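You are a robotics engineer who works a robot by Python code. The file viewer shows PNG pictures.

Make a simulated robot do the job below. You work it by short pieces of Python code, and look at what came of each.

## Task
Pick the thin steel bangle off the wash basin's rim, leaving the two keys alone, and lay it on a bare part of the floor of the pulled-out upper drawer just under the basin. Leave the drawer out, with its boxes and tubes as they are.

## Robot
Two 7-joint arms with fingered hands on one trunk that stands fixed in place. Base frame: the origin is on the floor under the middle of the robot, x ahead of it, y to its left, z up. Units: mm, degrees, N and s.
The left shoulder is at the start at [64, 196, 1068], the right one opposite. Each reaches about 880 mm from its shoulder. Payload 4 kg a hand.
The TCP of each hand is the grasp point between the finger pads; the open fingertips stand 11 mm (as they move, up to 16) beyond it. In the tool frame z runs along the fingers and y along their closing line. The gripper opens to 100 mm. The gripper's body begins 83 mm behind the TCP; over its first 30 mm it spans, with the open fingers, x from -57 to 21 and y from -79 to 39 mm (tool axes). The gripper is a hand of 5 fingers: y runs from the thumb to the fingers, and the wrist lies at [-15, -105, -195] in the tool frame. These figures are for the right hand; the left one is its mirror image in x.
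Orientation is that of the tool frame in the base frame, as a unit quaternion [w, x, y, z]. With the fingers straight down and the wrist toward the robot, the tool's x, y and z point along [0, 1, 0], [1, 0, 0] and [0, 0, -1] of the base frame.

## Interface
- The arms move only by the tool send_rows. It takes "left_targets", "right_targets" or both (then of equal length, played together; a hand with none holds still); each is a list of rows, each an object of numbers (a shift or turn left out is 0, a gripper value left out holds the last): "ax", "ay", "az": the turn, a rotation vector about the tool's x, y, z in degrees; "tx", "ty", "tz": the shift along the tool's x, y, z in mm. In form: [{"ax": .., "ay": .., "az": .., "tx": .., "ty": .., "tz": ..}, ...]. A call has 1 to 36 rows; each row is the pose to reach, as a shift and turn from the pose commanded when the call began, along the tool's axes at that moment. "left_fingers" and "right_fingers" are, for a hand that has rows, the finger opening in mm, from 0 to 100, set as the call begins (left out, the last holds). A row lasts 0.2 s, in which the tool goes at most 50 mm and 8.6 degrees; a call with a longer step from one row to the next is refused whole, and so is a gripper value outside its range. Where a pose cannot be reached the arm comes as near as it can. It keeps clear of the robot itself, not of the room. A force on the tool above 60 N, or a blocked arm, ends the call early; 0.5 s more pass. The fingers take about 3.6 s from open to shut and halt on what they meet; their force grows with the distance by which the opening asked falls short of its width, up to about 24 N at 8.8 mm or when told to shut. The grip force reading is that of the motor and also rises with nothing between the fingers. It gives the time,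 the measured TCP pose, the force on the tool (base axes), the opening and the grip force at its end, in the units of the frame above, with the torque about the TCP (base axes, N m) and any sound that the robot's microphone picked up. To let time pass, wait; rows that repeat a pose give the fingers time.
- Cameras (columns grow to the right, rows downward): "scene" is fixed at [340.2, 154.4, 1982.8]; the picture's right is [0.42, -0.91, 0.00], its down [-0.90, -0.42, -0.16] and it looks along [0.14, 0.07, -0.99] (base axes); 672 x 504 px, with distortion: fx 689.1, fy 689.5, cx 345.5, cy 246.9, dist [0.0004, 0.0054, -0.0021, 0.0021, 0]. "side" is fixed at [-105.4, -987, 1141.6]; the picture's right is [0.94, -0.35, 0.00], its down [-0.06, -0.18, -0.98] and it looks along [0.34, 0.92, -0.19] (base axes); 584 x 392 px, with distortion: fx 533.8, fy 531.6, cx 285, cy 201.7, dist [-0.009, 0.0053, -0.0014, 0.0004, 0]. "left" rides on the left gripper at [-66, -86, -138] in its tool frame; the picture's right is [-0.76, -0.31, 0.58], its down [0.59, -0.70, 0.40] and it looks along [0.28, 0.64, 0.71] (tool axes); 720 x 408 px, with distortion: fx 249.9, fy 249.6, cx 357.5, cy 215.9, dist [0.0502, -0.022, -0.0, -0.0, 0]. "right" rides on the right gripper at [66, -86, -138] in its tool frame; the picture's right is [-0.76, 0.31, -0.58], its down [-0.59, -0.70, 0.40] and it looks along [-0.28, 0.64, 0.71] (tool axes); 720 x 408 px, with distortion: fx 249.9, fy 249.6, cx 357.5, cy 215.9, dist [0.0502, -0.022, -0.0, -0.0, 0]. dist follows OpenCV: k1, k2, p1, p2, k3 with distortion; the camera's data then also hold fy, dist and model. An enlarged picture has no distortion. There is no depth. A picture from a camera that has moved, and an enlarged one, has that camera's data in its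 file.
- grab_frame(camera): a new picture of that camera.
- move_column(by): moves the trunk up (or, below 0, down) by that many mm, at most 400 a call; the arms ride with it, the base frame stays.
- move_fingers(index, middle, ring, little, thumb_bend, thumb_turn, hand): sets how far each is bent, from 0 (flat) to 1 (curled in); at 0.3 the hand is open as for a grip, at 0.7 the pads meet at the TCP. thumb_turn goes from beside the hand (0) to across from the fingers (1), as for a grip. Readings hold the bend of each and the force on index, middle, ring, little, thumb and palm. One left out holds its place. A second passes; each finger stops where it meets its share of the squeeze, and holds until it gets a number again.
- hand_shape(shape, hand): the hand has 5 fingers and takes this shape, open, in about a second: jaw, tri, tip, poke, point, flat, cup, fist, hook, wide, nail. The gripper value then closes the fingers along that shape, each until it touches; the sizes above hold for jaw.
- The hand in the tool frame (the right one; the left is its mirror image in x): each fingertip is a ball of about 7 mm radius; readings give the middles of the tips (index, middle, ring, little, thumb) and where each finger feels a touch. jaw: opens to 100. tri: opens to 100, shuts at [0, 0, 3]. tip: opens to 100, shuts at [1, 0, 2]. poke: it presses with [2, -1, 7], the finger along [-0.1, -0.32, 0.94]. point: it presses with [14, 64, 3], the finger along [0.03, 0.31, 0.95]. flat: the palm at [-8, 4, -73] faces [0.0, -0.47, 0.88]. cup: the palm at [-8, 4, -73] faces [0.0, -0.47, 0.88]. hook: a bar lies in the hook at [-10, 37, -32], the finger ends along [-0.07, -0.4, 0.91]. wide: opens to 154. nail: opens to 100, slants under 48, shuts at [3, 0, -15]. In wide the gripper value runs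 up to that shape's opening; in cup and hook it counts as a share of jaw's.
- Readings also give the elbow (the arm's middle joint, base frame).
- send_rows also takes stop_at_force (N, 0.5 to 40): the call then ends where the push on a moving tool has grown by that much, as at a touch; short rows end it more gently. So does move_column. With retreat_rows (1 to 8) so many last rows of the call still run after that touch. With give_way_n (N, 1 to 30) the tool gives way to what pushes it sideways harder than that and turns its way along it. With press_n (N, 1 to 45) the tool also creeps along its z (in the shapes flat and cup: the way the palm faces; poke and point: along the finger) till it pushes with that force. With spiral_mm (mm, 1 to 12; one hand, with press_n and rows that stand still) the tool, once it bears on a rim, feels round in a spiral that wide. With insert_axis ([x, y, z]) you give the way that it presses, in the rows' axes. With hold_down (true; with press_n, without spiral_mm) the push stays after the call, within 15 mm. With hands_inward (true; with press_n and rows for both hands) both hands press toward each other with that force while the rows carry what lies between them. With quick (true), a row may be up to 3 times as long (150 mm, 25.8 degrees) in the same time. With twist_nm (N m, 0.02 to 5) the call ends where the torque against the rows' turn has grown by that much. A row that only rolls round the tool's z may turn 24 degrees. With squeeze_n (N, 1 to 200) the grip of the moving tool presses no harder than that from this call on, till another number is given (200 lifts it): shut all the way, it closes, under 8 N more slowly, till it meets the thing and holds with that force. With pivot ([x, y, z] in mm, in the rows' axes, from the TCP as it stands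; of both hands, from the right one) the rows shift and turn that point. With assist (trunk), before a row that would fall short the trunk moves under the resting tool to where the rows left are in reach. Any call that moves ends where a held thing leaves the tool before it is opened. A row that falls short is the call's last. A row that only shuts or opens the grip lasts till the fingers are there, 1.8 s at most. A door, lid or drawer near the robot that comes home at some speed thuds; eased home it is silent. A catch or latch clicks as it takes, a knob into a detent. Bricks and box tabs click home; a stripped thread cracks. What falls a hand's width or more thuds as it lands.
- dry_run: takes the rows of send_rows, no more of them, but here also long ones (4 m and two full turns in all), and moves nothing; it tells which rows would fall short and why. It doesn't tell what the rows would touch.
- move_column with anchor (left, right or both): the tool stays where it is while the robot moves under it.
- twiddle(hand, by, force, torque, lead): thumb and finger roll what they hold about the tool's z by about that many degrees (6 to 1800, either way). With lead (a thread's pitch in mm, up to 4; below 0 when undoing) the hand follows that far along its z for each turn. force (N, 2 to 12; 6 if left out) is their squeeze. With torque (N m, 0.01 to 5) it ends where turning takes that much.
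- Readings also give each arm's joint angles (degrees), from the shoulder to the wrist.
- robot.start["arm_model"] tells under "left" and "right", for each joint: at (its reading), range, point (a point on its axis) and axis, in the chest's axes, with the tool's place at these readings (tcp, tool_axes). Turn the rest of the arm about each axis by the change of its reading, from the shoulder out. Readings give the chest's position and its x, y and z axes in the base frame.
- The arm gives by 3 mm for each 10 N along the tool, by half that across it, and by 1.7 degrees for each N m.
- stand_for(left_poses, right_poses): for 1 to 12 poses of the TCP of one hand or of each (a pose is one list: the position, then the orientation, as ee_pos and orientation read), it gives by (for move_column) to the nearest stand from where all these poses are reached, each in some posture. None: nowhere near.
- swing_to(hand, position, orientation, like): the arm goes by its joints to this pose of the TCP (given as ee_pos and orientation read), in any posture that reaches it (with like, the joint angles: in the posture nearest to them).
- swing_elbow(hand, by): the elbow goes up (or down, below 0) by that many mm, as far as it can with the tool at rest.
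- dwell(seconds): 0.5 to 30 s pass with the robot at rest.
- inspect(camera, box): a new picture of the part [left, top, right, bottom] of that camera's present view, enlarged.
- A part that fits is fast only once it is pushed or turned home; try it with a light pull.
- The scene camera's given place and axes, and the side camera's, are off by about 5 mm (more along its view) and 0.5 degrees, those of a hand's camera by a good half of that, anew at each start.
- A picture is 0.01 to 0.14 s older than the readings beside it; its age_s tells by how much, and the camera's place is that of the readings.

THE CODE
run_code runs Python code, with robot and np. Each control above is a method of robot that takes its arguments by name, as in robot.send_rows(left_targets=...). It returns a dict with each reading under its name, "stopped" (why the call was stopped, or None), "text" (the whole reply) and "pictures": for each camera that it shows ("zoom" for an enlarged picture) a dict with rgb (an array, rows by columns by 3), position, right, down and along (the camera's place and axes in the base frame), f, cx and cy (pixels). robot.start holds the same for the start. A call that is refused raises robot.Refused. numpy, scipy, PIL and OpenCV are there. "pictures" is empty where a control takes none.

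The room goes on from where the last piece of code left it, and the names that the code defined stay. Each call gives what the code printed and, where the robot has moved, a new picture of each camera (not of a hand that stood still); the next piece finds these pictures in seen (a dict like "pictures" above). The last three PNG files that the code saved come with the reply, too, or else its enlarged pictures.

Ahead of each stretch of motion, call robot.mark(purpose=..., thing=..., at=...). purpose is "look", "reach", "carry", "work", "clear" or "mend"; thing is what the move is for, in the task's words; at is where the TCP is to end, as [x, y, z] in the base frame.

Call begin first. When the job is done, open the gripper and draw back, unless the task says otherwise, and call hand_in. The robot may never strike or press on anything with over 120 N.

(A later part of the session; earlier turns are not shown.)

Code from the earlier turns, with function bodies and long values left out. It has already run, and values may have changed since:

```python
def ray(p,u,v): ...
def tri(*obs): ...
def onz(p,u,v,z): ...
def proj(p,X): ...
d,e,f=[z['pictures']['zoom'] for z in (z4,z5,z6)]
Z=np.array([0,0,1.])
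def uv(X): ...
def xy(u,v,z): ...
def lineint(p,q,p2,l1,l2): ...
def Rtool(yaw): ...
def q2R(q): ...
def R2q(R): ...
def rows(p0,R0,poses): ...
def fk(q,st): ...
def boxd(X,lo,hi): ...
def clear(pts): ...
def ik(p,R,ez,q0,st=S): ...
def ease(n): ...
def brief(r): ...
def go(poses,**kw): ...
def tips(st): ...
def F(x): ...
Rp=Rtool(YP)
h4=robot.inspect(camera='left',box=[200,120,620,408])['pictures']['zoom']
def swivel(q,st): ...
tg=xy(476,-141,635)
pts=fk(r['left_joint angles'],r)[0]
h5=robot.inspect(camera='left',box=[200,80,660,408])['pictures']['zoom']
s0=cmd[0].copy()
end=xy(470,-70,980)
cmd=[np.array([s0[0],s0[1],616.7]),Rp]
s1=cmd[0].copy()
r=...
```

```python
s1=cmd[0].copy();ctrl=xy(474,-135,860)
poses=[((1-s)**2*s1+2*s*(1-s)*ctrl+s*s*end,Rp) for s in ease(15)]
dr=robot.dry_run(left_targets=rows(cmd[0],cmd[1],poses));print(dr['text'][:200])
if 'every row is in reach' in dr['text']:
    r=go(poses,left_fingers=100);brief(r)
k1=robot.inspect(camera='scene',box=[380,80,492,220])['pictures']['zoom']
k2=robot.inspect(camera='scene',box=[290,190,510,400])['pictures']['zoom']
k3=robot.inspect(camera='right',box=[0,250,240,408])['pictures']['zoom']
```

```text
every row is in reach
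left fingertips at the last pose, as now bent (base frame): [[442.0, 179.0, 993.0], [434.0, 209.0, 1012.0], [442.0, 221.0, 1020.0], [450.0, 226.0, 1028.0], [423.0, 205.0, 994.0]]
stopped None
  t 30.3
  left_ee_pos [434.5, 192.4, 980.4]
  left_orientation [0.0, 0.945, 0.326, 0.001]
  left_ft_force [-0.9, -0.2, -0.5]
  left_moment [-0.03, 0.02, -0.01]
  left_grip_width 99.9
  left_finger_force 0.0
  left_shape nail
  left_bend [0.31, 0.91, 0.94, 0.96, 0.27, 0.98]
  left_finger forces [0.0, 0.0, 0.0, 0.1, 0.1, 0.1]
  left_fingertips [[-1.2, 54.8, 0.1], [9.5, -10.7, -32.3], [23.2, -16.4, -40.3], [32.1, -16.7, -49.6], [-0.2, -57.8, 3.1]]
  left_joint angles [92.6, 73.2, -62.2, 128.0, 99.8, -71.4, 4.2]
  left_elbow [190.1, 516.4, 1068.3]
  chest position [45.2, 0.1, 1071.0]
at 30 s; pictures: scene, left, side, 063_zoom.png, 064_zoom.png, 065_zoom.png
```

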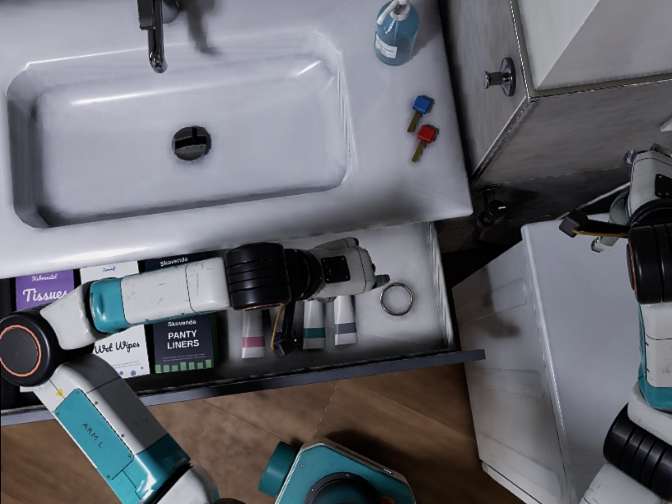

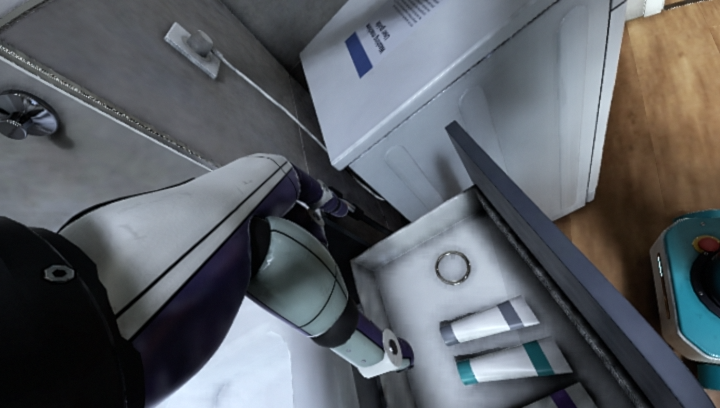

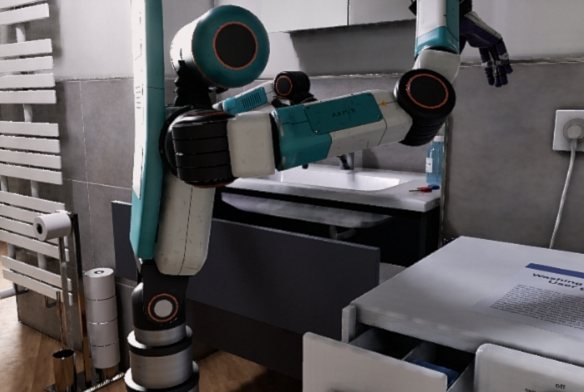

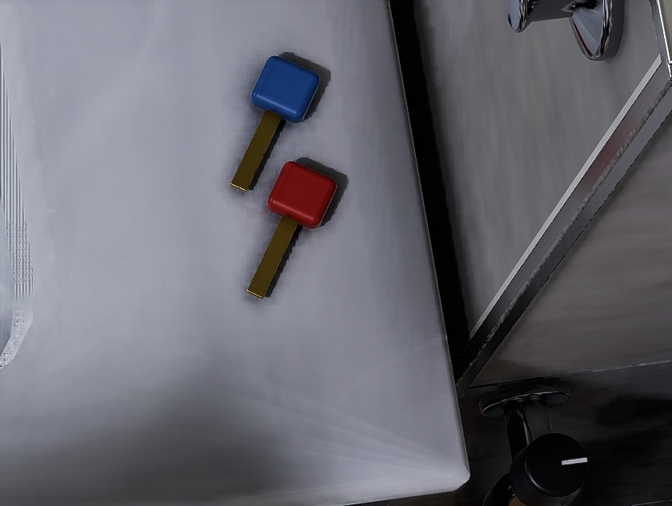

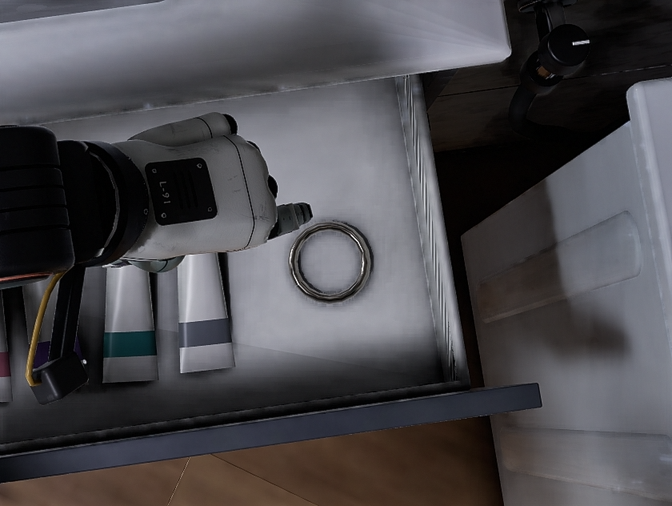

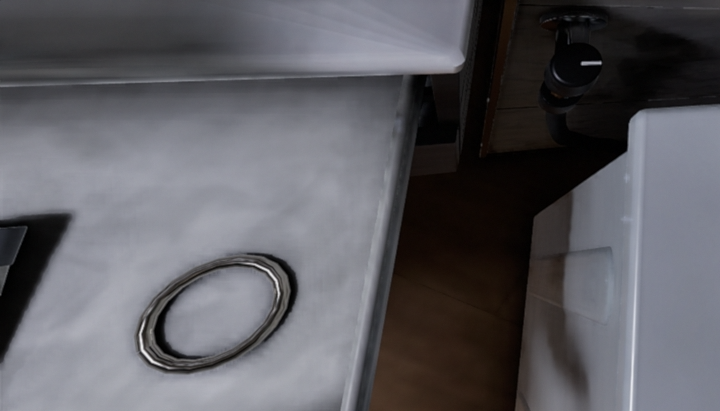

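Request:
hand_in()

```text
Handed in.
```

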